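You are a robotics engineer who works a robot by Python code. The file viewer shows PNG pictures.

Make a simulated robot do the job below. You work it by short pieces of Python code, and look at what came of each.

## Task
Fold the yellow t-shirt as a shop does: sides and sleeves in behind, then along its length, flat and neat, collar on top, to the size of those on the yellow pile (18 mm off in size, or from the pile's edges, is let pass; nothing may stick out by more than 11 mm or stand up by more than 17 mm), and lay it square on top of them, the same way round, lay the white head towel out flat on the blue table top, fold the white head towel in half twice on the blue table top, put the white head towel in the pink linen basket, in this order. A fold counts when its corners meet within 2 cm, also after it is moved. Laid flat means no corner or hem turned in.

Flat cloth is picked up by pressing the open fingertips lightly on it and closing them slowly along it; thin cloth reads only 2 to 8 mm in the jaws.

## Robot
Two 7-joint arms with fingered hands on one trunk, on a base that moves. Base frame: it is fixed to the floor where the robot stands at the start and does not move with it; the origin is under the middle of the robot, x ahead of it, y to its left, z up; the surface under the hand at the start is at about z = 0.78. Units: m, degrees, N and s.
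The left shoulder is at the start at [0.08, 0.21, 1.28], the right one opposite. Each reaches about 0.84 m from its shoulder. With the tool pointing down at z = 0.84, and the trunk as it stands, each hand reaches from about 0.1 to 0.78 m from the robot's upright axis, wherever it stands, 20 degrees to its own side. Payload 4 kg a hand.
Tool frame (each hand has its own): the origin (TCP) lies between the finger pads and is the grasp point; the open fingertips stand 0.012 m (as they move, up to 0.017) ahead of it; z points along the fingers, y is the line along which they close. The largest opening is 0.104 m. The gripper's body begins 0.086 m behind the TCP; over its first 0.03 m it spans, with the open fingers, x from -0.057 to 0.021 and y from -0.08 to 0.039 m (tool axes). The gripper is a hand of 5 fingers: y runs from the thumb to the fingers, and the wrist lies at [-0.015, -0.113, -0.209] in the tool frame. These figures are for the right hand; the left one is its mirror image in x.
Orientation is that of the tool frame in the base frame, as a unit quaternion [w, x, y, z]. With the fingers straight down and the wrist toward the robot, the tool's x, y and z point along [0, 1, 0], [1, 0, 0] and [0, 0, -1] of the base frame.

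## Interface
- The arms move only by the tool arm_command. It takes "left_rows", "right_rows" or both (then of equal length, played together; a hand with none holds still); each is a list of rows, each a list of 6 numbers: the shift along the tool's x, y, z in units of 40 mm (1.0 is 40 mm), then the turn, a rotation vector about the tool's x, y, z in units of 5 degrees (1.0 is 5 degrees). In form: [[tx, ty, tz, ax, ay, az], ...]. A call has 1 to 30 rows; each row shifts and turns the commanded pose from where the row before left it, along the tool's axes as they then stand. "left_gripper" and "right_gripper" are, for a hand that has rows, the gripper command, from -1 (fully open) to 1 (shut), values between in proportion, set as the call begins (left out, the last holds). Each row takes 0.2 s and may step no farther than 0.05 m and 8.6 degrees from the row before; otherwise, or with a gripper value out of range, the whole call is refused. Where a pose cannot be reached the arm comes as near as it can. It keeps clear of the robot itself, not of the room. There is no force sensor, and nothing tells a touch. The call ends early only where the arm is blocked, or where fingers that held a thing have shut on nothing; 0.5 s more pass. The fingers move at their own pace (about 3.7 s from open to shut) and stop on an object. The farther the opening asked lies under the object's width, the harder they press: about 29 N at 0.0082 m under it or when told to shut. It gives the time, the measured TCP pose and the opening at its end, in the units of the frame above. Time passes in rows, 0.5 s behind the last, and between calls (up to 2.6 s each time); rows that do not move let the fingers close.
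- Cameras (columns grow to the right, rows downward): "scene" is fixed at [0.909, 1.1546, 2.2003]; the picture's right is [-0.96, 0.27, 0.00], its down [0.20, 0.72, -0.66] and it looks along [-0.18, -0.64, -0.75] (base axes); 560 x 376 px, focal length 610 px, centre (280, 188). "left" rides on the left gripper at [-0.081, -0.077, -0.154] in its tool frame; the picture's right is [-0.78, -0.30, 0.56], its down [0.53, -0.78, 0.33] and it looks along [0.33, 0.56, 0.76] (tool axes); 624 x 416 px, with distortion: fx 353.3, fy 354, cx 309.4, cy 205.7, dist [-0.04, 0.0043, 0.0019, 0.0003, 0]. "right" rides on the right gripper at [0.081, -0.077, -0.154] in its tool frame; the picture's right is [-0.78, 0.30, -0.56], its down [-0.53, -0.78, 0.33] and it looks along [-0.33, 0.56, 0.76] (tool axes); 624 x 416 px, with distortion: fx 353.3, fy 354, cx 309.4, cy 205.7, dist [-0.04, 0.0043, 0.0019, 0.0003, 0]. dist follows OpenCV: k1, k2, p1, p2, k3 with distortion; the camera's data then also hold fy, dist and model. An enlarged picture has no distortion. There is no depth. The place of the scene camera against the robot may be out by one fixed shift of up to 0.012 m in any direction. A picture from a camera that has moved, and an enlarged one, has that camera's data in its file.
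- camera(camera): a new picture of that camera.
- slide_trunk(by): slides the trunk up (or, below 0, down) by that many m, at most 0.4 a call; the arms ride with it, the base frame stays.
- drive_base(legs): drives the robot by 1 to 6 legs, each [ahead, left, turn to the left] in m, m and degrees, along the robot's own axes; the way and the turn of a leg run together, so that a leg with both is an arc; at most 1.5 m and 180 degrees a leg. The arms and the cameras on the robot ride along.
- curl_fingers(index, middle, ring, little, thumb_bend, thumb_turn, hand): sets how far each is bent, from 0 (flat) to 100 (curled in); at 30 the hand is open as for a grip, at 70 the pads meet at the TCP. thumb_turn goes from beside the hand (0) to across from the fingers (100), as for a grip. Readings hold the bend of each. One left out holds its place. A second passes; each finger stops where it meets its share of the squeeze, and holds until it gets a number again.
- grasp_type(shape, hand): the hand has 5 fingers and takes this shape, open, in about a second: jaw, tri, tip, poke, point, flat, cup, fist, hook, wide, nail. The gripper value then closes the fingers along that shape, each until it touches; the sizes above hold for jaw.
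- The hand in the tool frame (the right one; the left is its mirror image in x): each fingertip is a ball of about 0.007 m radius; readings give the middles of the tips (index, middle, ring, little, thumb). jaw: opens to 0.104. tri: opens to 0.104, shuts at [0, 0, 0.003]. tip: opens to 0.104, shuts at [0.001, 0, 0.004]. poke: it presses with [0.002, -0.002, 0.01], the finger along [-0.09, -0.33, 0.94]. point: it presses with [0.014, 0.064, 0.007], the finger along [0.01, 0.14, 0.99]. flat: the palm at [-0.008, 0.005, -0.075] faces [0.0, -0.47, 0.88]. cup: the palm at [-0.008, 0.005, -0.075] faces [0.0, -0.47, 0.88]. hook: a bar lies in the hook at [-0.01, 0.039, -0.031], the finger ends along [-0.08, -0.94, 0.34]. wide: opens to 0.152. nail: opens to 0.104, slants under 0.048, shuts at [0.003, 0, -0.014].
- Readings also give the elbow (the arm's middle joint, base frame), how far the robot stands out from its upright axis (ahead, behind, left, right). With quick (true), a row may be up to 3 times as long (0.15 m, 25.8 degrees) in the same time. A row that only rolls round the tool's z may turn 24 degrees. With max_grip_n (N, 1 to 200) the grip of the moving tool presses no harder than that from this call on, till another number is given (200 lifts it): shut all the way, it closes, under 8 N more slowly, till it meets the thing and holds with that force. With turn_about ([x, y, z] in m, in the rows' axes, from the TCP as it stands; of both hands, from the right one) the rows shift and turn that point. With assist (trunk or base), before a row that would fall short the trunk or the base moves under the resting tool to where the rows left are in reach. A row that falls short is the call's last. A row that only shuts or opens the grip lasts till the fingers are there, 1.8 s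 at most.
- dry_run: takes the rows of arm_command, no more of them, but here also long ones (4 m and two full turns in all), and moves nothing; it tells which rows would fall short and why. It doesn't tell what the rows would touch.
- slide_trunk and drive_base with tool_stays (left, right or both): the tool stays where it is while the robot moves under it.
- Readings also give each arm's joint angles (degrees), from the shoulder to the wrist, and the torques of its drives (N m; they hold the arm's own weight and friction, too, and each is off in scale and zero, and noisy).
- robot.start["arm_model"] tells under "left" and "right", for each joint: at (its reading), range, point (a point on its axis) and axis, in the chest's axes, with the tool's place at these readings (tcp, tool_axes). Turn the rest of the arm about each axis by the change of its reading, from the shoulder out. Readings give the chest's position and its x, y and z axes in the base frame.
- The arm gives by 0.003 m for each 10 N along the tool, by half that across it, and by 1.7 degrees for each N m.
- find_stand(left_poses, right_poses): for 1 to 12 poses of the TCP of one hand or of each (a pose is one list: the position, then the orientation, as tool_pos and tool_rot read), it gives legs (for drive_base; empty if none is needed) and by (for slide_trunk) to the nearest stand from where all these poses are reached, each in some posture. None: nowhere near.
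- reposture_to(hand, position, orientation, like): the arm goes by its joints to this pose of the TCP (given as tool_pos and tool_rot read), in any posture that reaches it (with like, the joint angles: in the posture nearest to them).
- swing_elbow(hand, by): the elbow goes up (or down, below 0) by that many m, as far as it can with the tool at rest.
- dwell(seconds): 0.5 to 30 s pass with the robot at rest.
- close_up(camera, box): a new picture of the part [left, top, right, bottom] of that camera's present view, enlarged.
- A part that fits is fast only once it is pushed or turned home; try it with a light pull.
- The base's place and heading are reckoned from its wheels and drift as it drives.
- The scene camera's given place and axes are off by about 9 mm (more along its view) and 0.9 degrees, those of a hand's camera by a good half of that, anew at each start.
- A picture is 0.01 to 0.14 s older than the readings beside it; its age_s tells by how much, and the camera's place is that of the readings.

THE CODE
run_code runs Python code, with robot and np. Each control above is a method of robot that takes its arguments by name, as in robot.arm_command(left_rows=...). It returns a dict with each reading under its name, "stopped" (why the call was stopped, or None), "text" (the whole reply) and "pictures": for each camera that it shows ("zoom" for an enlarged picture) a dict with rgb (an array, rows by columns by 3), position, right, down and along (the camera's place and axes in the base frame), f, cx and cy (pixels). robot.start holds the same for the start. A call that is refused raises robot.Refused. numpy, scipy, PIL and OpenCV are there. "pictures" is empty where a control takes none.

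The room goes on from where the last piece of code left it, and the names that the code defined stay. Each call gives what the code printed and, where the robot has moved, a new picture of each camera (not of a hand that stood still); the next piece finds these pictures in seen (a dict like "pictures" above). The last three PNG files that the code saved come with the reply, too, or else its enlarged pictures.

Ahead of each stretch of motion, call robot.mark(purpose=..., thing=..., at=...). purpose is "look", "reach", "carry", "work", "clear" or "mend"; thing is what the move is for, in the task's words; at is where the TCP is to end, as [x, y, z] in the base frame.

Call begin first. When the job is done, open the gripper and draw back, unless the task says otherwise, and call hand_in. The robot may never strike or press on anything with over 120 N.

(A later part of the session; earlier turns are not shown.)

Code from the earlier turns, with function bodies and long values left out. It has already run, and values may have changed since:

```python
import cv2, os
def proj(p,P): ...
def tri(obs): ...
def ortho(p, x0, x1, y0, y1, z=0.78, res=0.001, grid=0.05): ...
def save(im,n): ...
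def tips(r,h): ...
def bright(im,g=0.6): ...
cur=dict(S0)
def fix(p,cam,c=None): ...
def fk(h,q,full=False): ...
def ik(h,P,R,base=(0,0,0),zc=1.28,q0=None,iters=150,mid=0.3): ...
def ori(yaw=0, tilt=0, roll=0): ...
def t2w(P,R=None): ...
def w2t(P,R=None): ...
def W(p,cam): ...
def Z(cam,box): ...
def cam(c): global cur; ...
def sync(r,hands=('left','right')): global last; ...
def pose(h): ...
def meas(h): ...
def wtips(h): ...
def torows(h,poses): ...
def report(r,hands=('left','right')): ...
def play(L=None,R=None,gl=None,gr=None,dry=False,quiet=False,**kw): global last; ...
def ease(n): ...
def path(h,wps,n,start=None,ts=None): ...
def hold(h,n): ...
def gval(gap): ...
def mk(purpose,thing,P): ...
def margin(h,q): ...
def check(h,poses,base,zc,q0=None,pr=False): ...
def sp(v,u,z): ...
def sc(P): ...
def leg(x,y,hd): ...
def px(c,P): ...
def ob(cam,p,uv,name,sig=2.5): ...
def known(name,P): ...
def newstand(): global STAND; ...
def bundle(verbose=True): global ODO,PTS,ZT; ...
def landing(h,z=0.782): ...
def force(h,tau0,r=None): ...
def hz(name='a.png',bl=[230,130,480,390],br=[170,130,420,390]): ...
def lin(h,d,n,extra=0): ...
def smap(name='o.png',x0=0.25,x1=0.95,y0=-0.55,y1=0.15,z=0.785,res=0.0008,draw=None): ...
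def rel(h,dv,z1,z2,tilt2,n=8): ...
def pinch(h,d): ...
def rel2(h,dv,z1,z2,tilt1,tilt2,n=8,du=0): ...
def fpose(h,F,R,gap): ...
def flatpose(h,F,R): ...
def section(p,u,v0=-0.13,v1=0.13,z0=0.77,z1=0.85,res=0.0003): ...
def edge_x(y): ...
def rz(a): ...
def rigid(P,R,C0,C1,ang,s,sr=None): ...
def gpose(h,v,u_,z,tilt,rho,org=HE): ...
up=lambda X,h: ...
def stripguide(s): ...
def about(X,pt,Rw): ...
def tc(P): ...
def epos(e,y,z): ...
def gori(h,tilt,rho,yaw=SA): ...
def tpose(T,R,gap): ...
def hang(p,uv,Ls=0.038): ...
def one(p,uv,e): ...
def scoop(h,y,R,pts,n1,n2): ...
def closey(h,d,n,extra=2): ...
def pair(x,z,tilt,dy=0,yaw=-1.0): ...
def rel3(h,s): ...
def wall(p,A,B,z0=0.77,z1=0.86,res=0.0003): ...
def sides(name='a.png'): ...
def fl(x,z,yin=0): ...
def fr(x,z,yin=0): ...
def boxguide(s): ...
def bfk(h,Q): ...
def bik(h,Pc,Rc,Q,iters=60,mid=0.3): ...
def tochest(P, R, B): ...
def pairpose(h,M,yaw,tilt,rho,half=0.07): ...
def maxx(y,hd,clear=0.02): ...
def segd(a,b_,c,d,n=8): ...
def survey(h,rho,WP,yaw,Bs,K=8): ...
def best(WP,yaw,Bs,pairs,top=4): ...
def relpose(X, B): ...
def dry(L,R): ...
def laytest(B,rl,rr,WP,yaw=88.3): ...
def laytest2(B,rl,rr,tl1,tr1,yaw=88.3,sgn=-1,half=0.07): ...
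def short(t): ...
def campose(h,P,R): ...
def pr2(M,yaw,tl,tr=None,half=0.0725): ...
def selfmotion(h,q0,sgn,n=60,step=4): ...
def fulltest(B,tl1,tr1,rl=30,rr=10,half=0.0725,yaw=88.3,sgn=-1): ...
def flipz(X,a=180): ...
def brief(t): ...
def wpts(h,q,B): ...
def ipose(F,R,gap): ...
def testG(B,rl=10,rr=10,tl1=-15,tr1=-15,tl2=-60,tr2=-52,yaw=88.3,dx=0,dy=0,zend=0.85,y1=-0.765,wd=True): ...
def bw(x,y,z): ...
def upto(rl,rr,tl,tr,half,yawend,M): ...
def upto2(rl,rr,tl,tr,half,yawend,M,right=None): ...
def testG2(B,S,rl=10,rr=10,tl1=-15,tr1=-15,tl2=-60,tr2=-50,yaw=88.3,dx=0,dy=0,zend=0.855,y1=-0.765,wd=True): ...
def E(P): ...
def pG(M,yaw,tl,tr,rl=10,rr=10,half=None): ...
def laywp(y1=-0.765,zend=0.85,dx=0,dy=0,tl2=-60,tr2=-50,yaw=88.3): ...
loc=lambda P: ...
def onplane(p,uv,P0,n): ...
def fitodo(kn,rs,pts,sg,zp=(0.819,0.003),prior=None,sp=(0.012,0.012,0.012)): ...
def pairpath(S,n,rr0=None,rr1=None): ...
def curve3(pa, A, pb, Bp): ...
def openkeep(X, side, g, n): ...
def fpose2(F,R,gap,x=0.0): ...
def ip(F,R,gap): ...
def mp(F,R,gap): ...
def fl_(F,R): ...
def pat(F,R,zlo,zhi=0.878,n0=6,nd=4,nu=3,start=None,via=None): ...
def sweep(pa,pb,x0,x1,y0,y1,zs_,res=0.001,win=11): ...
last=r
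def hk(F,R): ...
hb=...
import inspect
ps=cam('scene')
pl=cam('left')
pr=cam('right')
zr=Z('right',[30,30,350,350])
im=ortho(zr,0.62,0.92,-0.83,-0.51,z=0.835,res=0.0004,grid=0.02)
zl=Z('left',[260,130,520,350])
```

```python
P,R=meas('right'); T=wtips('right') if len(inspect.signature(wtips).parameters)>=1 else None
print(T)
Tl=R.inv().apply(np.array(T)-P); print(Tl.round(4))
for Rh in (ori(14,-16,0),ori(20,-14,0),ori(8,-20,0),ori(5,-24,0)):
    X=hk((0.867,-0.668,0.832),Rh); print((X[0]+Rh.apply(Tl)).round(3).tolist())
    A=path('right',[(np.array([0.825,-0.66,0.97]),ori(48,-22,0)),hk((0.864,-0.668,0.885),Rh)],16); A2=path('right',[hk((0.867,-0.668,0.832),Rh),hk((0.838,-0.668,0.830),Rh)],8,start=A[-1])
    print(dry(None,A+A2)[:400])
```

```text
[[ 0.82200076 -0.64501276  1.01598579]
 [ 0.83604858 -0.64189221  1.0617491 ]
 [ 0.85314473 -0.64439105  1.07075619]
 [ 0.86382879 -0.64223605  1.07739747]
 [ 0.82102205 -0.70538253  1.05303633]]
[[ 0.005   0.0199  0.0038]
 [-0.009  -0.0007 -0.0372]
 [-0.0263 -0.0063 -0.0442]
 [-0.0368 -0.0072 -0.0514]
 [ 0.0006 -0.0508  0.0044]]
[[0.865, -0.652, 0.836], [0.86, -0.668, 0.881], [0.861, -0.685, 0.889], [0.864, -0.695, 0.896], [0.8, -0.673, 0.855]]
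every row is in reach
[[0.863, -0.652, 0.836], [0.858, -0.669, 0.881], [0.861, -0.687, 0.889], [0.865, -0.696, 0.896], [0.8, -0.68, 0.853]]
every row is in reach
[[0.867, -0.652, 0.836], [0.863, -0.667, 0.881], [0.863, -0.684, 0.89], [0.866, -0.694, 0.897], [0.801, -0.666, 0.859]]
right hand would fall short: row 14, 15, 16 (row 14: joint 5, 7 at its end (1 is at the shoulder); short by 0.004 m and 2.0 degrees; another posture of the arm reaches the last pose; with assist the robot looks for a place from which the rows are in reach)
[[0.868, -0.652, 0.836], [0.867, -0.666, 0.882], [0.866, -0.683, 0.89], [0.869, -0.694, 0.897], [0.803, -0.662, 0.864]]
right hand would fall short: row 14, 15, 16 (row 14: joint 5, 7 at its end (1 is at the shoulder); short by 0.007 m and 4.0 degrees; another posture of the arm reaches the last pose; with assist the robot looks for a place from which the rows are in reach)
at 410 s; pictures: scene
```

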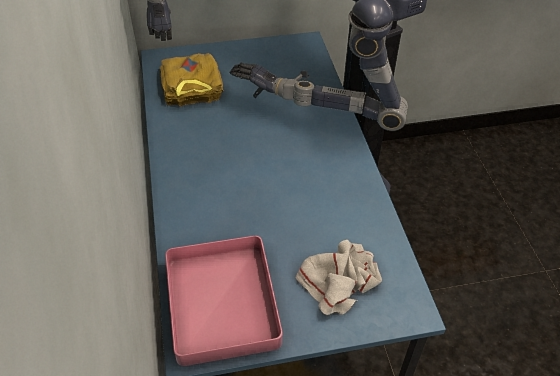

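```python
Rh=ori(14,-16,0)
mk('mend','yellow t-shirt',hk((0.864,-0.668,0.870),Rh)[0])
r=robot.curl_fingers(index=60,middle=60,ring=60,little=60,thumb_bend=18,hand='right'); last=r
print(r['right_bend'],r['right_fingertips'])
Tl=np.array(r['right_fingertips'])
X=hk((0.867,-0.668,0.832),Rh); print((X[0]+Rh.apply(Tl)).round(3).tolist())
A=path('right',[(np.array([0.825,-0.66,0.97]),ori(48,-22,0)),hk((0.866,-0.664,0.862),Rh)],14)
print(dry(None,A))
r=play(None,A)
print(wtips('right').round(4))
```

```text
[60.0, 80.0, 82.0, 82.0, 21.0, 100.0] [[0.005, 0.0199, 0.0038], [-0.0096, 0.0045, -0.0251], [-0.0274, -0.0003, -0.033], [-0.038, -0.0021, -0.0397], [0.0013, -0.0679, -0.0021]]
[[0.865, -0.652, 0.836], [0.862, -0.668, 0.868], [0.863, -0.686, 0.877], [0.866, -0.696, 0.884], [0.785, -0.676, 0.866]]
right hand would fall short: row 14 (row 14: joint 5, 7 at its end (1 is at the shoulder); short by 0.004 m and 1.0 degrees; another posture of the arm reaches the last pose; with assist the robot looks for a place from which the rows are in reach)
t 415.1 stopped None base [0.222, -0.4928, 14.5] chest z 1.1699
right [ 0.8463 -0.6592  0.8782] err mm [-1.  -1.9  3.1] deg 1.3 gap 0.0733 q [26, 44, -16, 79, -164, 100, 172] elb [ 0.54 -0.72  0.94]
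[[ 0.8624 -0.6496  0.869 ]
 [ 0.8616 -0.6651  0.8801]
 [ 0.8647 -0.6823  0.8854]
 [ 0.8682 -0.6929  0.9007]
 [ 0.7837 -0.675   0.8993]]
at 415 s; pictures: scene, right
```

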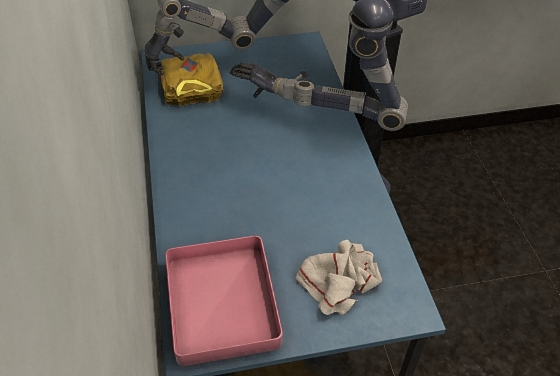

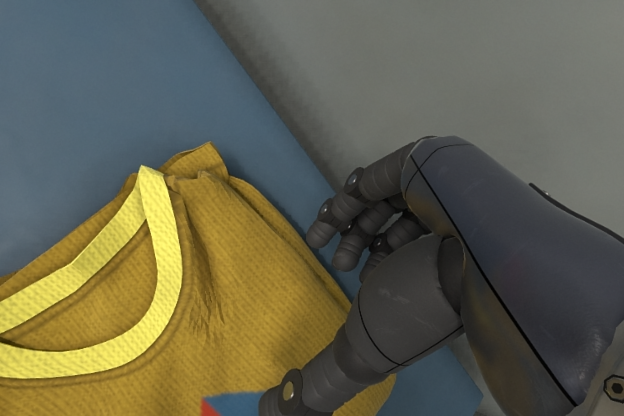

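```python
pr=cam('right'); print(last['right_bend'],last['right_fingertips'])
r=robot.camera(camera='right'); print(r.get('right_bend'))
zr=Z('right',[130,110,430,416]); save(bright(zr['rgb'],0.8),'a.png')
for Rh in (ori(14,-16,0),ori(20,-14,0),ori(24,-12,0),ori(20,-10,0)):
    A2=path('right',[hk((0.868,-0.664,0.845),Rh),hk((0.867,-0.664,0.832),Rh),hk((0.845,-0.664,0.830),Rh)],10)
    print(dry(None,A2)[:400])
```

```text
[60.0, 71.0, 72.0, 75.0, 13.0, 99.0] [[0.005, 0.0199, 0.0038], [-0.0097, 0.0121, -0.0055], [-0.0271, 0.0091, -0.0102], [-0.0383, 0.0054, -0.025], [0.0013, -0.0679, -0.0021]]
None
every row is in reach
every row is in reach
every row is in reach
every row is in reach
at 415 s; pictures: scene, a.png
```

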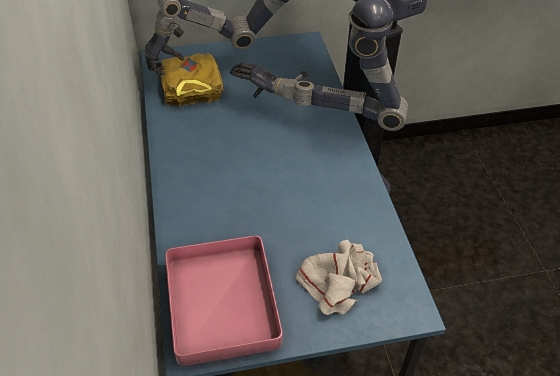

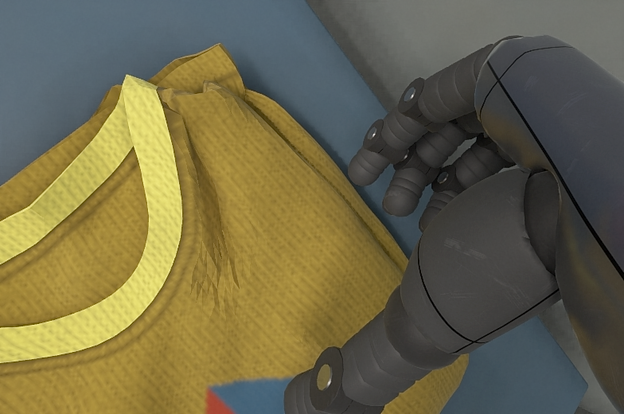

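```python
Rh=ori(14,-16,0); HK2=np.array([-0.003,0.0197,0.004])
def hk2(F,R): return (np.array(F)-R.apply(HK2),R)
A=path('right',[hk2((0.868,-0.660,0.848),Rh),hk2((0.867,-0.660,0.8325),Rh)],6)
print(dry(None,A)[:300])
mk('mend','yellow t-shirt',A[-1][0])
r=play(None,A); print(r['right_bend']); print(wtips('right').round(4))
zr=Z('right',[130,110,430,416]); save(bright(zr['rgb'],0.8),'a.png')
cur['scene']=r['pictures'].get('scene',cur['scene']) if r.get('pictures') else cur['scene']
im=smap('o.png',0.60,0.95,-0.86,-0.48,z=0.835,res=0.0005)
```

```text
every row is in reach
t 416.8 stopped None base [0.222, -0.4928, 14.5] chest z 1.1699
right [ 0.8492 -0.663   0.845 ] err mm [ 0.3 -1.6  3.2] deg 1.4 gap 0.0751 q [27, 41, -16, 76, -165, 95, 171] elb [ 0.53 -0.72  0.93]
[60.0, 62.0, 66.0, 72.0, 16.0, 97.0]
[[ 0.8653 -0.6534  0.8358]
 [ 0.8686 -0.6691  0.8367]
 [ 0.8719 -0.6846  0.843 ]
 [ 0.8742 -0.6974  0.8609]
 [ 0.7847 -0.6813  0.8666]]
at 417 s; pictures: scene, right, a.png, o.png
```

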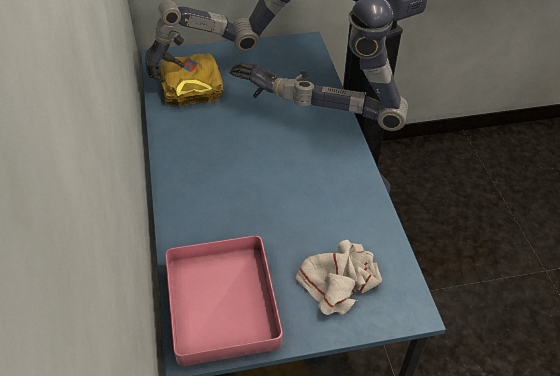

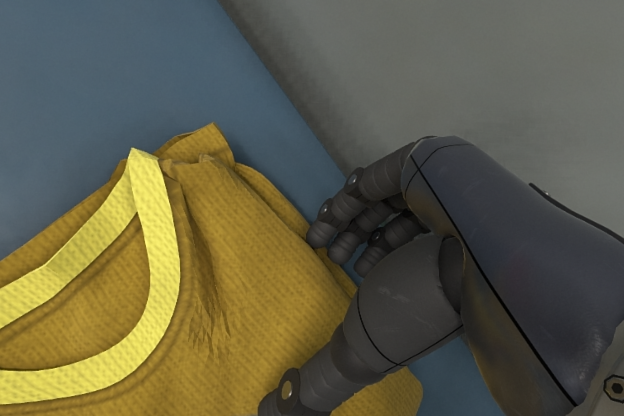

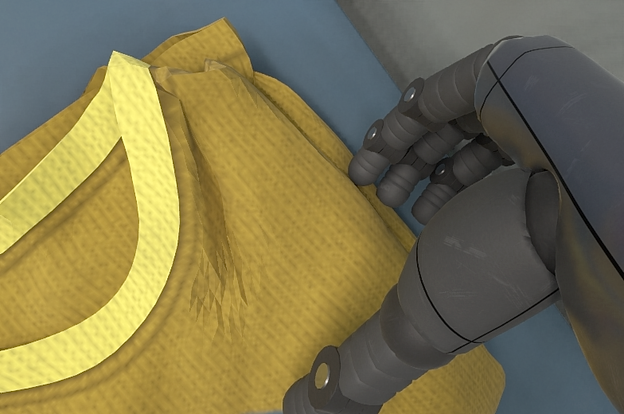

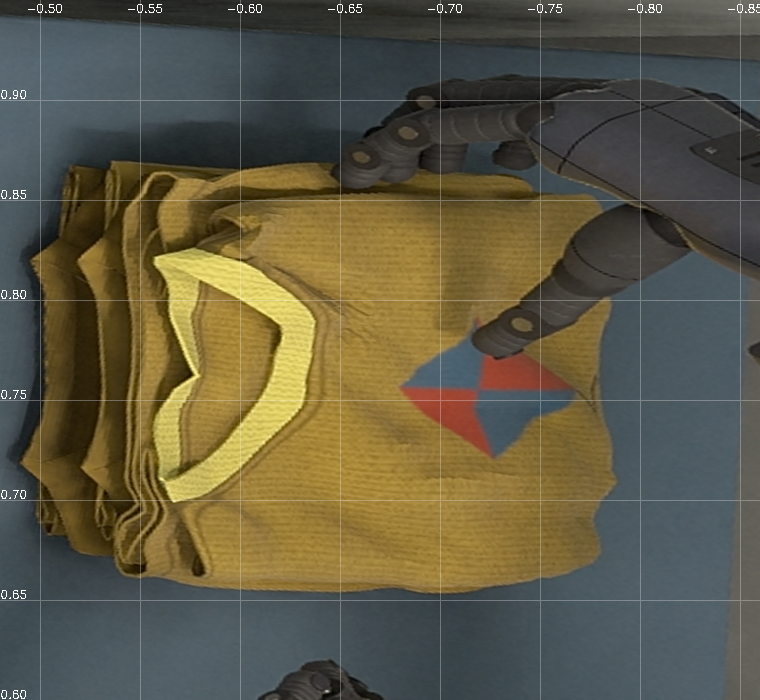

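```python
Rh=ori(18,-14,0)
A=path('right',[hk2((0.866,-0.661,0.8315),Rh),hk2((0.856,-0.661,0.830),Rh),hk2((0.843,-0.661,0.830),Rh)],8)
print(dry(None,A)[:300])
mk('mend','yellow t-shirt',A[-1][0])
r=play(None,A); print(r['right_bend']); print(wtips('right').round(4))
zr=Z('right',[130,110,430,416]); save(bright(zr['rgb'],0.8),'a.png')
im=smap('o.png',0.60,0.95,-0.86,-0.48,z=0.835,res=0.0005)
```

```text
every row is in reach
t 418.9 stopped None base [0.222, -0.4928, 14.5] chest z 1.1699
right [ 0.825  -0.666   0.8424] err mm [ 0.2 -2.3  3.8] deg 1.3 gap 0.0729 q [30, 36, -16, 84, -163, 96, 167] elb [ 0.51 -0.72  0.92]
[60.0, 60.0, 60.0, 65.0, 33.0, 96.0]
[[ 0.8407 -0.6552  0.8338]
 [ 0.8459 -0.6699  0.8338]
 [ 0.8528 -0.6841  0.838 ]
 [ 0.8581 -0.6974  0.8513]
 [ 0.7637 -0.6865  0.8592]]
at 419 s; pictures: scene, right, a.png, o.png
```

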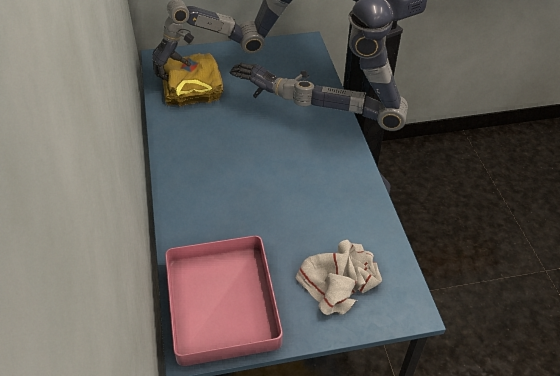

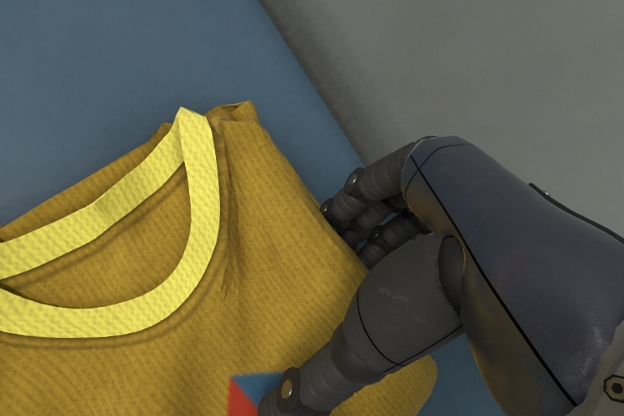

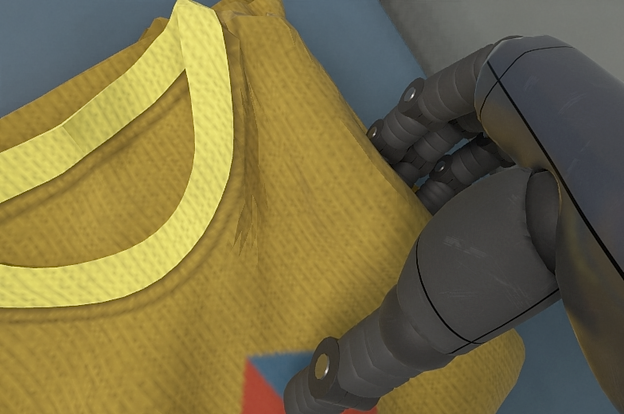

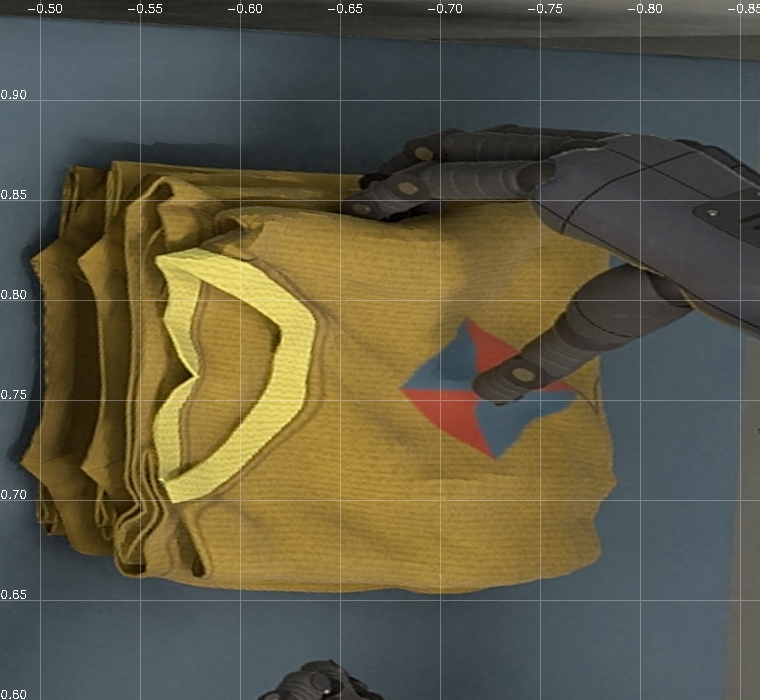

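```python
A=path('right',[hk2((0.8445,-0.661,0.836),Rh),hk2((0.855,-0.661,0.838),Rh),hk2((0.872,-0.661,0.841),Rh),hk2((0.876,-0.661,0.865),ori(22,-14,0))],10)
print(dry(None,A)[:300])
mk('clear','yellow t-shirt',A[-1][0])
r=play(None,A); print(wtips('right').round(4))
zr=Z('right',[100,90,430,416]); save(bright(zr['rgb'],0.8),'a.png')
im=smap('o.png',0.60,0.95,-0.86,-0.48,z=0.835,res=0.0005)
```

```text
every row is in reach
t 424.7 stopped None base [0.222, -0.4928, 14.5] chest z 1.1699
right [ 0.858  -0.6665  0.8777] err mm [-0.  -1.5  4.1] deg 1.3 gap 0.0724 q [28, 45, -16, 76, -160, 98, 164] elb [ 0.55 -0.72  0.94]
[[ 0.8729 -0.6547  0.8691]
 [ 0.8791 -0.669   0.8691]
 [ 0.887  -0.6826  0.8733]
 [ 0.8973 -0.6964  0.8833]
 [ 0.7983 -0.6912  0.8945]]
at 425 s; pictures: scene, right, a.png, o.png
```

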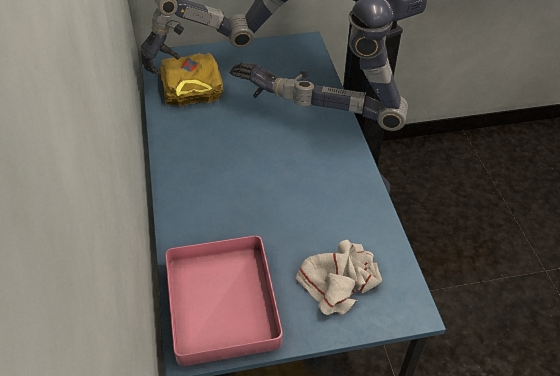

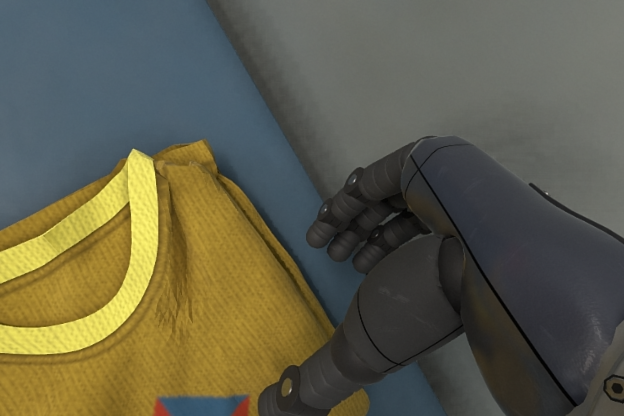

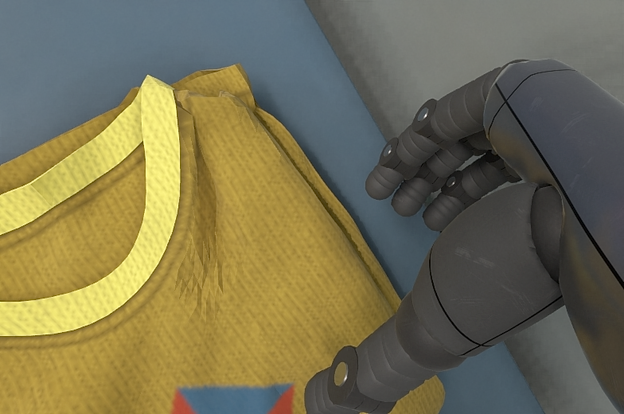

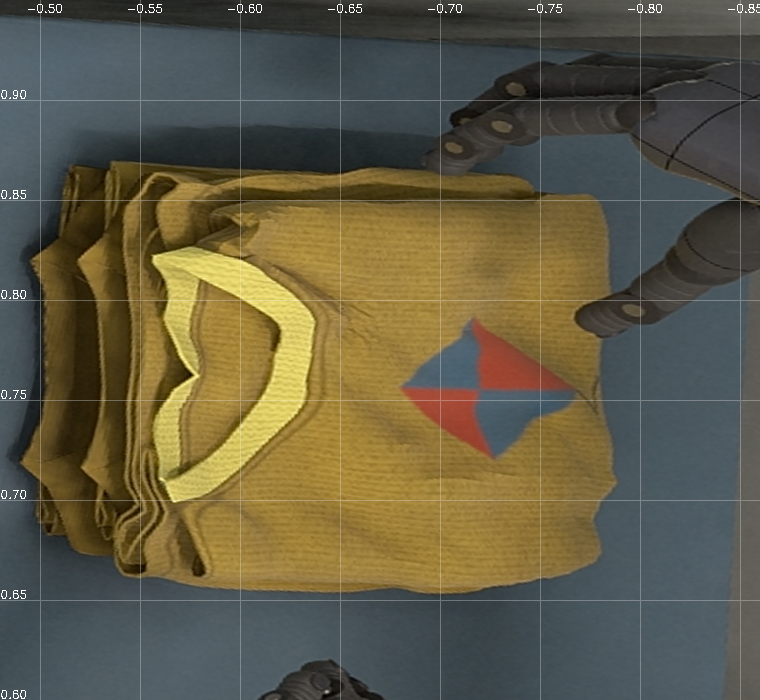

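```python
zr=Z('right',[130,140,370,400]); 
c=proj(W(cur['scene'],'scene'),np.array([[x,y,0.835] for x in(0.77,0.89) for y in(-0.79,-0.55)]))
zs=Z('scene',[c[:,0].min(),c[:,1].min(),c[:,0].max()+1,c[:,1].max()+1])
zl=Z('left',[260,130,520,350])
save(bright(zr['rgb'],0.8),'a.png'); save(bright(zs['rgb'],0.7),'b.png'); save(bright(zl['rgb'],0.7),'c.png'); print(zr['position'])
```

```text
[ 0.78980155 -0.60506801  1.04686407]
at 425 s; pictures: a.png, b.png, c.png
```

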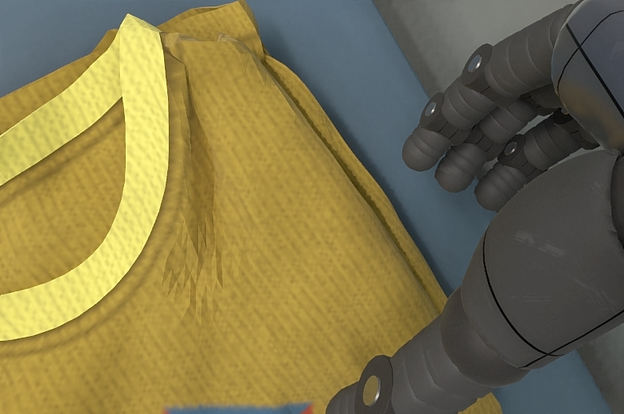

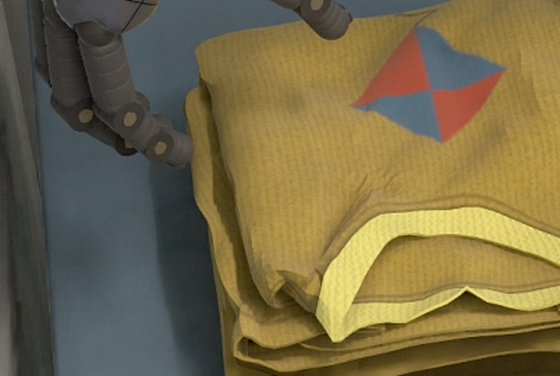

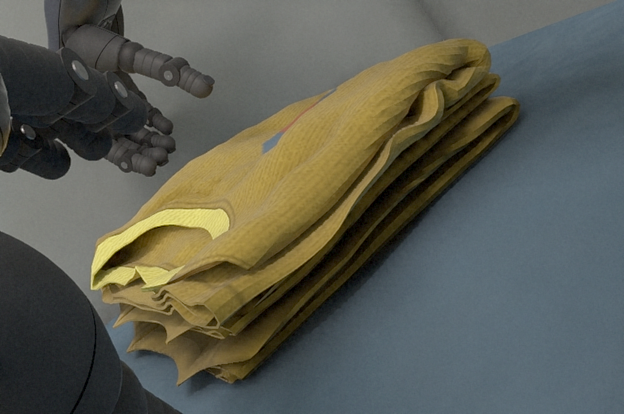

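```python
xs,ys,H,S=sweep(zr,zs,0.78,0.875,-0.74,-0.57,np.arange(0.815,0.865,0.001),res=0.0005,win=11)
np.set_printoptions(linewidth=200,suppress=True)
print('      ',ys[20::30].round(3))
for i in range(10,len(xs),10): print(xs[i].round(3),(H[i,20::30]*1000).round().astype(int),S[i,20::30].round(1))
print(tri([(zr,(128,12)),(zs,(337,341))]), tri([(zr,(221,38)),(zs,(281,272))]),tri([(zr,(311,407)),(zs,(351,105))]))
```

```text
[-0.58  -0.595 -0.61  -0.625 -0.64  -0.655 -0.67  -0.685 -0.7   -0.715 -0.73 ]
0.87 [817 822 835 836 839 836 834 832 830 836 829] [0.7 0.6 0.8 0.9 0.8 0.8 0.8 0.9 0.6 0.4 0.4]
0.865 [820 822 838 838 839 837 835 833 832 836 829] [0.5 0.4 0.7 0.8 0.9 0.8 0.8 0.8 0.6 0.7 0.3]
0.86 [820 865 840 841 840 838 840 840 840 836 815] [0.5 0.4 0.6 0.6 0.8 0.7 0.6 0.5 0.6 0.7 0. ]
0.855 [841 865 846 844 842 841 845 844 842 838 844] [0.6 0.6 0.6 0.6 0.5 0.5 0.7 0.7 0.6 0.4 0.2]
0.85 [822 817 849 847 854 852 849 847 846 858 840] [0.6 0.5 0.6 0.5 0.3 0.5 0.6 0.7 0.6 0.2 0.6]
0.845 [822 850 851 851 855 853 852 850 848 818 840] [0.6 0.5 0.7 0.6 0.6 0.7 0.7 0.7 0.6 0.  0.5]
0.84 [828 853 851 851 852 854 852 851 822 830 841] [0.4 0.7 0.7 0.6 0.8 0.8 0.7 0.8 0.5 0.5 0.3]
0.835 [831 853 851 854 852 855 838 852 822 820 851] [0.5 0.6 0.7 0.5 0.7 0.7 0.7 0.7 0.7 0.6 0.2]
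0.83 [839 844 851 849 852 855 856 854 839 821 837] [0.6 0.5 0.6 0.5 0.5 0.5 0.6 0.7 0.6 0.5 0.2]
0.825 [841 849 844 849 852 853 855 854 840 865 853] [0.7 0.6 0.7 0.7 0.6 0.5 0.5 0.5 0.6 0.3 0.2]
0.82 [843 849 841 845 851 852 854 837 822 865 852] [0.7 0.7 0.8 0.7 0.5 0.6 0.5 0.3 0.4 0.3 0.1]
0.815 [848 849 848 841 847 852 853 836 817 853 819] [ 0.8  0.9  0.8  0.8  0.4  0.5  0.6  0.4  0.5  0.4 -0. ]
0.81 [841 849 849 842 844 852 853 851 815 853 818] [ 0.7  0.9  0.9  0.8  0.6  0.4  0.6  0.4  0.4  0.2 -0. ]
0.805 [841 843 849 846 843 852 851 850 845 816 815] [0.6 0.8 0.9 0.8 0.5 0.3 0.5 0.5 0.4 0.3 0.1]
0.8 [817 843 849 848 843 849 849 850 843 821 815] [0.7 0.9 0.9 0.7 0.5 0.4 0.3 0.5 0.4 0.2 0.1]
0.795 [817 844 849 848 843 818 847 848 841 836 835] [0.6 0.9 0.9 0.6 0.5 0.4 0.3 0.5 0.5 0.  0.1]
0.79 [830 844 844 847 842 847 843 847 842 837 865] [0.7 0.8 0.8 0.4 0.3 0.3 0.5 0.6 0.5 0.1 0. ]
0.785 [829 845 843 844 815 847 841 847 844 837 827] [0.8 0.6 0.7 0.4 0.3 0.3 0.6 0.7 0.6 0.3 0.1]
(array([ 0.82330515, -0.5548279 ,  0.8365492 ]), [0.002888236245304314, 0.0028882362453042662]) (array([ 0.83998547, -0.58092828,  0.85649674]), [0.0021399740932334975, 0.0021399740932335613]) (array([ 0.79298673, -0.7048884 ,  0.8437532 ]), [0.001361880073970488, 0.00136188007397068])
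at 425 s; pictures: none, as the robot has not moved
```

```python
Rh=ori(18,-14,0)
A=path('right',[hk2((0.845,-0.652,0.872),Rh),hk2((0.828,-0.650,0.860),Rh),hk2((0.828,-0.650,0.848),Rh)],8)
A2=path('right',[hk2((0.836,-0.650,0.845),Rh),hk2((0.848,-0.650,0.843),Rh)],6,start=A[-1])
print(dry(None,A+A2)[:300])
mk('mend','yellow t-shirt',A2[-1][0])
r=play(None,A+A2); print(wtips('right').round(4))
zr=Z('right',[100,90,430,416]); save(bright(zr['rgb'],0.8),'a.png')
im=smap('o.png',0.60,0.95,-0.86,-0.48,z=0.835,res=0.0005)
```

```text
every row is in reach
t 427.8 stopped None base [0.222, -0.4928, 14.5] chest z 1.1699
right [ 0.8293 -0.6543  0.8554] err mm [-0.5 -1.6  3.8] deg 1.6 gap 0.0725 q [28, 38, -17, 84, -163, 97, 168] elb [ 0.52 -0.72  0.92]
[[ 0.845  -0.6434  0.8469]
 [ 0.8502 -0.6581  0.8468]
 [ 0.8572 -0.6722  0.8511]
 [ 0.8666 -0.6866  0.861 ]
 [ 0.7681 -0.6751  0.872 ]]
at 428 s; pictures: scene, right, a.png, o.png
```

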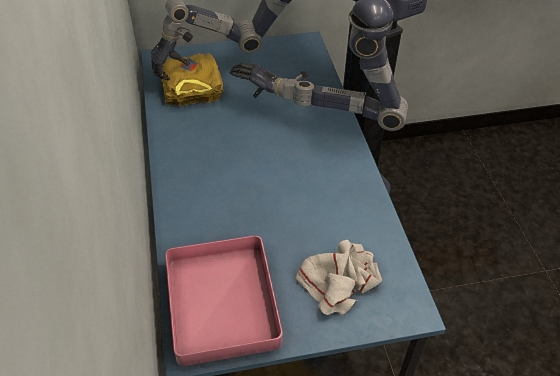

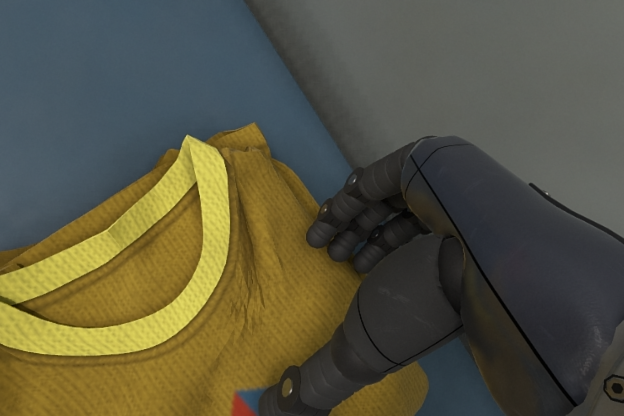

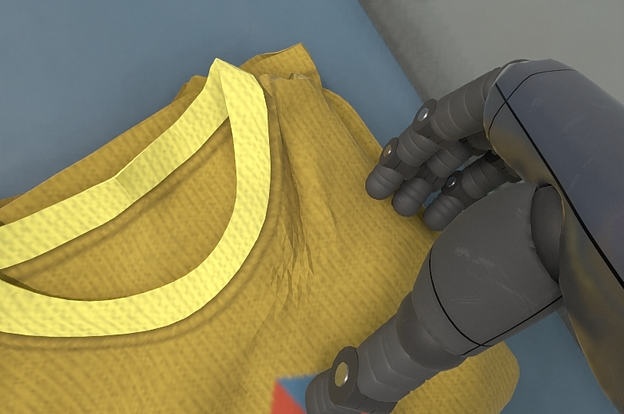

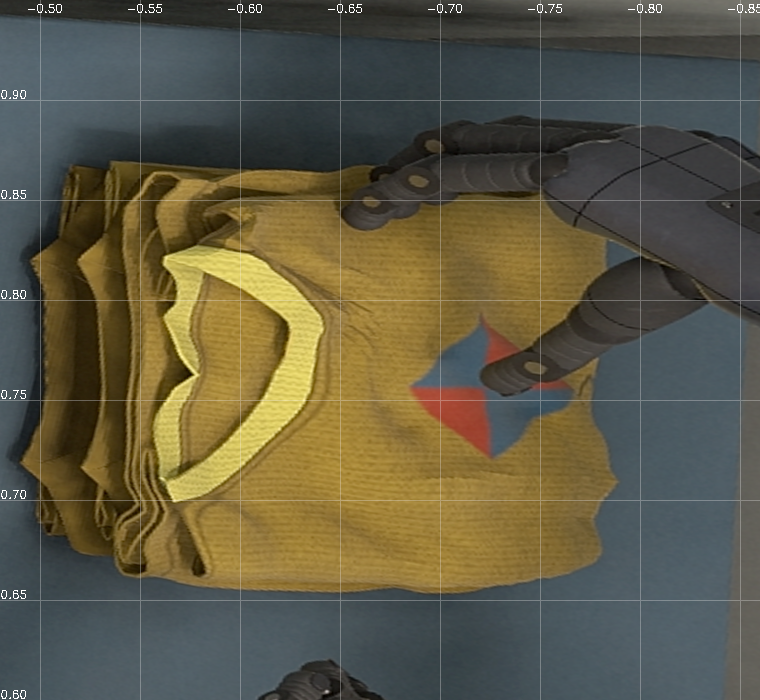

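```python
A=path('right',[hk2((0.856,-0.650,0.8435),Rh)],3)
A2=path('right',[hk2((0.858,-0.650,0.856),Rh),hk2((0.860,-0.652,0.885),ori(24,-14,0))],6,start=A[-1])
print(dry(None,A+A2)[:300])
mk('mend','yellow t-shirt',A2[-1][0])
r=play(None,A+A2); print(wtips('right').round(4))
zr=Z('right',[100,140,370,416]); save(bright(zr['rgb'],0.8),'a.png')
im=smap('o.png',0.60,0.95,-0.86,-0.48,z=0.835,res=0.0005)
zs=Z('scene',[c[:,0].min(),c[:,1].min(),c[:,0].max()+1,c[:,1].max()+1]);save(bright(zs['rgb'],0.7),'b.png')
```

```text
every row is in reach
t 430.1 stopped None base [0.222, -0.4928, 14.5] chest z 1.1699
right [ 0.8422 -0.6584  0.8983] err mm [ 0.  -1.8  4.7] deg 1.3 gap 0.0725 q [28, 45, -16, 81, -159, 102, 164] elb [ 0.55 -0.72  0.94]
[[ 0.8567 -0.646   0.8898]
 [ 0.8634 -0.6602  0.8898]
 [ 0.8718 -0.6734  0.8941]
 [ 0.8825 -0.6869  0.9041]
 [ 0.7833 -0.6852  0.9148]]
at 430 s; pictures: scene, right, a.png, o.png, b.png
```

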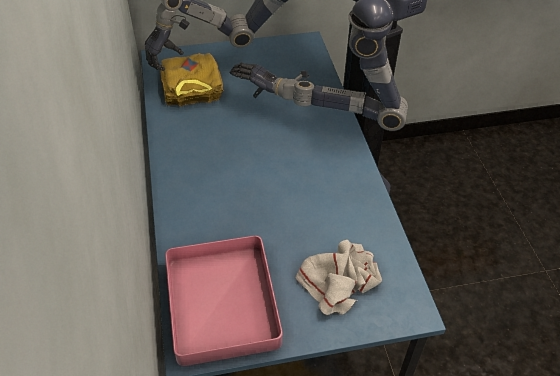

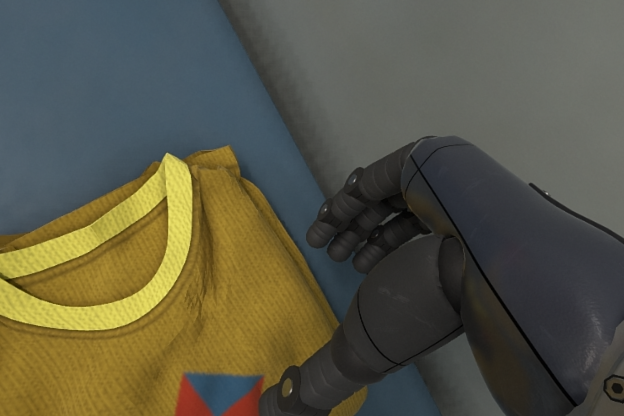

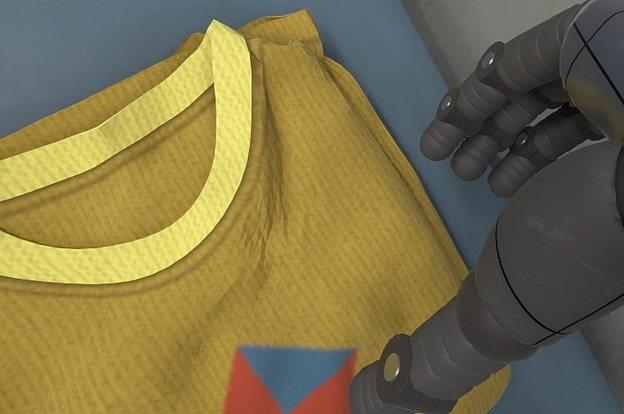

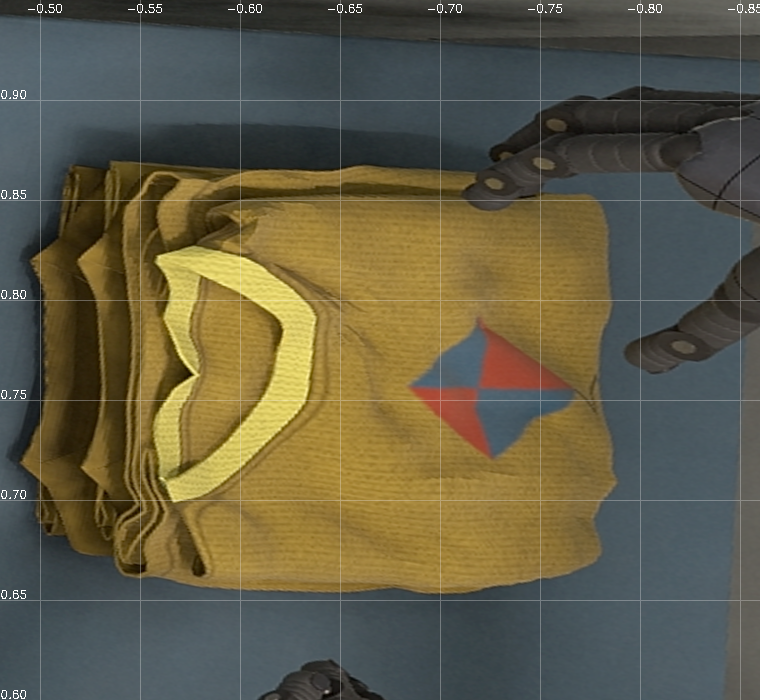

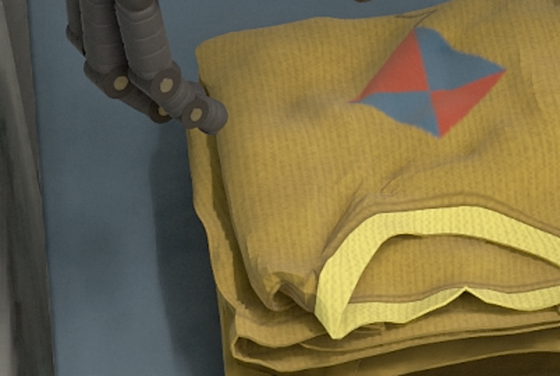

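```python
xs,ys,H,S=sweep(zr,zs,0.74,0.875,-0.74,-0.57,np.arange(0.815,0.868,0.001),res=0.0005,win=11)
print('      ',ys[20::30].round(3))
for i in range(10,len(xs),10): print(xs[i].round(3),' '.join('%4d'%round(h*1000) if s>0.55 else '   .' for h,s in zip(H[i,20::30],S[i,20::30])))
T=wtips('right'); print(proj(zs,T).round(0), proj(zr,T).round(0))
print(tri([(zr,(214,20)),(zs,(335,338))]), tri([(zr,(302,41)),(zs,(281,272))]),tri([(zr,(356,349)),(zs,(353,101))]),tri([(zr,(238,347)),(zs,(443,137))]))
im=bright(zs['rgb'],0.7).copy()
for u in proj(zs,T): cv2.circle(im,tuple(int(round(v)) for v in u),12,(255,0,0),1)
save(cv2.resize(im,None,fx=2,fy=2),'b.png')
```

```text
[-0.58  -0.595 -0.61  -0.625 -0.64  -0.655 -0.67  -0.685 -0.7   -0.715 -0.73 ]
0.87  825  825  836  836  837  834  831  831  830  829    .
0.865    .    .  837  836  837  834  832  832  831  830    .
0.86    .    .  838  838  838  836  837    .    .    .  842
0.855  840  819  844  864  839  839  841  840    .    .  841
0.85    .    .  846  842    .  845  843  843    .    .    .
0.845    .    .  847    .    .  847  839  847    .    .    .
0.84    .  851  848    .    .  849  837  848  834  819    .
0.835    .    .  849    .  860  849  862  860  857  820    .
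0.83    .  848  849  848  848  835  863  860  857  833    .
0.825  837  849  842  847  848  849  862    .  856    .    .
0.82  838  849  841  839    .    .    .    .  846    .    .
0.815  842  849  848  838  845    .  850    .  853    .  831
0.81  842  849  849  842  843    .    .    .    .    .    .
0.805  817  844  849  848  842  845    .    .    .    .    .
0.8  816  844  849  849  831  845    .    .    .    .    .
0.795  831  844  849  848    .    .    .  851  847    .    .
0.79  829  845  844    .    .    .    .  851  848    .    .
0.785  829  829  843    .    .  839    .  851  849    .    .
0.78  829  829    .  842    .  840  850  850  849    .    .
0.775  819  830    .  840  841  840  849  849  849    .    .
0.77  819  831  835  839  840  819  849  849    .    .    .
0.765  819    .  834  838  840  843  850  848    .    .    .
0.76  817    .  834  838  841  843    .    .    .    .  815
0.755  816    .  833  838  841  843  841  854    .    .    .
0.75  815    .  832  838  841  843  842    .  855    .    .
0.745  827    .  831  837  841  843  843    .  857    .    .
[[205. 121.]
 [185. 103.]
 [160.  79.]
 [128.  45.]
 [358.  -7.]] [[436. 146.]
 [467. 166.]
 [503. 181.]
 [553. 192.]
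 [370. 395.]]
(array([ 0.82312358, -0.55549971,  0.83774897]), [0.0021250812565813608, 0.0021250812565813287]) (array([ 0.84180213, -0.58211613,  0.85690702]), [0.00423731698555099, 0.004237316985551229]) (array([ 0.79276177, -0.70296089,  0.84765948]), [0.002185026885512346, 0.0021850268855120214]) (array([ 0.75851127, -0.67035642,  0.84501906]), [0.002214405515323288, 0.0022144055153234437])
at 430 s; pictures: b.png
```

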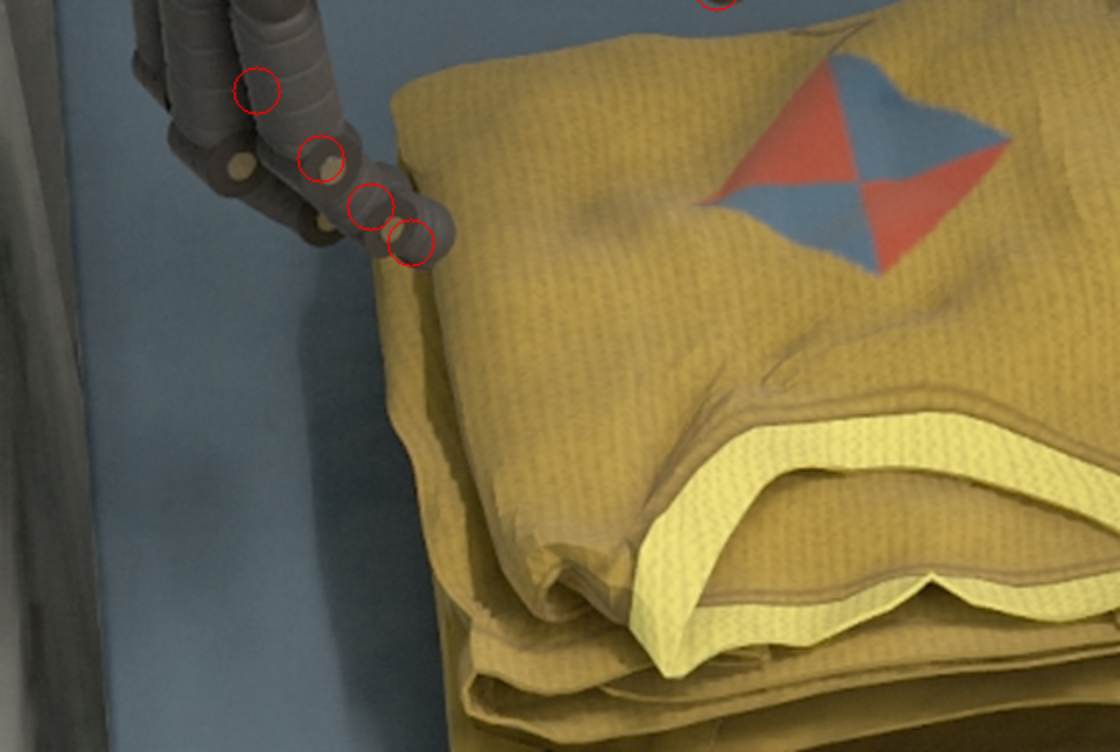

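```python
for Rh in (ori(24,-16,0),ori(24,-20,0),ori(28,-20,0),ori(28,-24,0),ori(32,-24,0),ori(24,-20,10),ori(24,-20,-10),ori(16,-20,10),ori(16,-20,-10)):
    A=path('right',[hk2((0.869,-0.665,0.85),Rh),hk2((0.868,-0.665,0.831),Rh),hk2((0.845,-0.665,0.83),Rh),hk2((0.845,-0.665,0.845),Rh),hk2((0.875,-0.665,0.85),Rh)],20)
    Tl=np.array(last['right_fingertips']); X=hk2((0.868,-0.665,0.831),Rh)
    box=np.array([[x,y,z] for x in(-0.058,0.024) for y,z in((0.055,-0.05),(0.045,-0.09),(0.0,-0.129))]); Wp=hk2((0.88,-0.665,0.85),Rh)[0]+Rh.apply(box)
    print(dry(None,A)[:150],(X[0]+Rh.apply(Tl)).round(3).tolist(),'wall',np.min(0.947+0.059*(Wp[:,1]+0.8)-Wp[:,0]).round(3))
print(last['right_bend'],last['right_joint angles'])
print([ (j['range']) for j in robot.start['arm_model']['right']['joints']] if 'joints' in robot.start['arm_model']['right'] else robot.start['arm_model']['right'].keys())
```

```text
every row is in reach [[0.865, -0.658, 0.831], [0.871, -0.672, 0.831], [0.88, -0.685, 0.835], [0.89, -0.699, 0.845], [0.792, -0.695, 0.859]] wall 0.005
every row is in reach [[0.865, -0.658, 0.831], [0.871, -0.672, 0.831], [0.88, -0.685, 0.835], [0.891, -0.698, 0.845], [0.793, -0.694, 0.865]] wall -0.0
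every row is in reach [[0.864, -0.658, 0.831], [0.872, -0.672, 0.831], [0.881, -0.684, 0.835], [0.893, -0.697, 0.845], [0.796, -0.699, 0.865]] wall -0.002
every row is in reach [[0.864, -0.658, 0.831], [0.872, -0.672, 0.831], [0.881, -0.684, 0.835], [0.894, -0.696, 0.844], [0.798, -0.698, 0.87]] wall -0.006
every row is in reach [[0.864, -0.658, 0.831], [0.872, -0.671, 0.831], [0.883, -0.683, 0.835], [0.896, -0.694, 0.844], [0.8, -0.703, 0.87]] wall -0.007
every row is in reach [[0.865, -0.658, 0.832], [0.871, -0.672, 0.83], [0.879, -0.686, 0.831], [0.89, -0.701, 0.838], [0.794, -0.694, 0.865]] wall -0.004
every row is in reach [[0.865, -0.658, 0.83], [0.872, -0.672, 0.832], [0.881, -0.684, 0.839], [0.892, -0.694, 0.851], [0.793, -0.693, 0.864]] wall 0.005
every row is in reach [[0.867, -0.657, 0.832], [0.87, -0.672, 0.83], [0.876, -0.687, 0.831], [0.884, -0.704, 0.838], [0.791, -0.684, 0.865]] wall 0.002
every row is in reach [[0.866, -0.657, 0.83], [0.871, -0.672, 0.832], [0.878, -0.685, 0.839], [0.888, -0.697, 0.851], [0.79, -0.683, 0.864]] wall 0.007
[60.0, 60.0, 60.0, 60.0, 20.0, 97.0] [28.1, 45.2, -16.0, 81.0, -158.7, 102.2, 163.7]
dict_keys(['at', 'range', 'point', 'axis', 'slides', 'tcp', 'tool_axes'])
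at 430 s; pictures: scene
```

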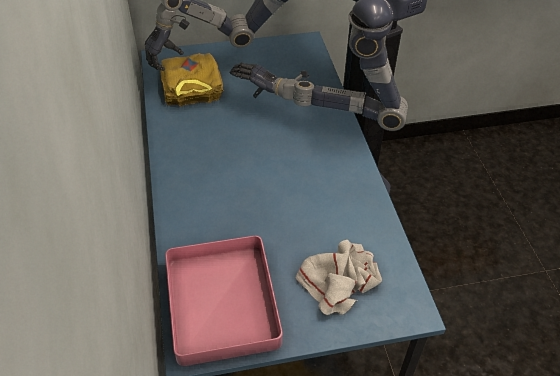

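```python
Rh=ori(22,-18,0)
A=path('right',[hk2((0.869,-0.662,0.855),Rh),hk2((0.868,-0.662,0.831),Rh)],7)
A2=path('right',[hk2((0.858,-0.662,0.8295),Rh),hk2((0.844,-0.662,0.8295),Rh)],5,start=A[-1])
A3=path('right',[hk2((0.842,-0.662,0.8385),Rh)],3,start=A2[-1])
print(dry(None,A+A2+A3)[:300])
mk('mend','yellow t-shirt',A3[-1][0])
r=play(None,A+A2+A3); print(wtips('right').round(4))
def look3():
    global zr,zs
    zr=Z('right',[100,120,400,416]); save(bright(zr['rgb'],0.8),'a.png')
    smap('o.png',0.60,0.95,-0.86,-0.48,z=0.835,res=0.0005)
    zs=Z('scene',[c[:,0].min(),c[:,1].min(),c[:,0].max()+1,c[:,1].max()+1]);save(cv2.resize(bright(zs['rgb'],0.7),None,fx=1.5,fy=1.5),'b.png')
look3()
```

```text
every row is in reach
t 433.4 stopped None base [0.222, -0.4928, 14.5] chest z 1.1699
right [ 0.8245 -0.6673  0.852 ] err mm [-0.1 -1.6  3.6] deg 1.5 gap 0.0725 q [29, 40, -18, 80, -161, 100, 164] elb [ 0.52 -0.72  0.93]
[[ 0.8388 -0.6557  0.8423]
 [ 0.845  -0.67    0.8422]
 [ 0.8532 -0.6834  0.8463]
 [ 0.8642 -0.6969  0.856 ]
 [ 0.766  -0.6917  0.873 ]]
at 433 s; pictures: scene, right, a.png, o.png, b.png
```

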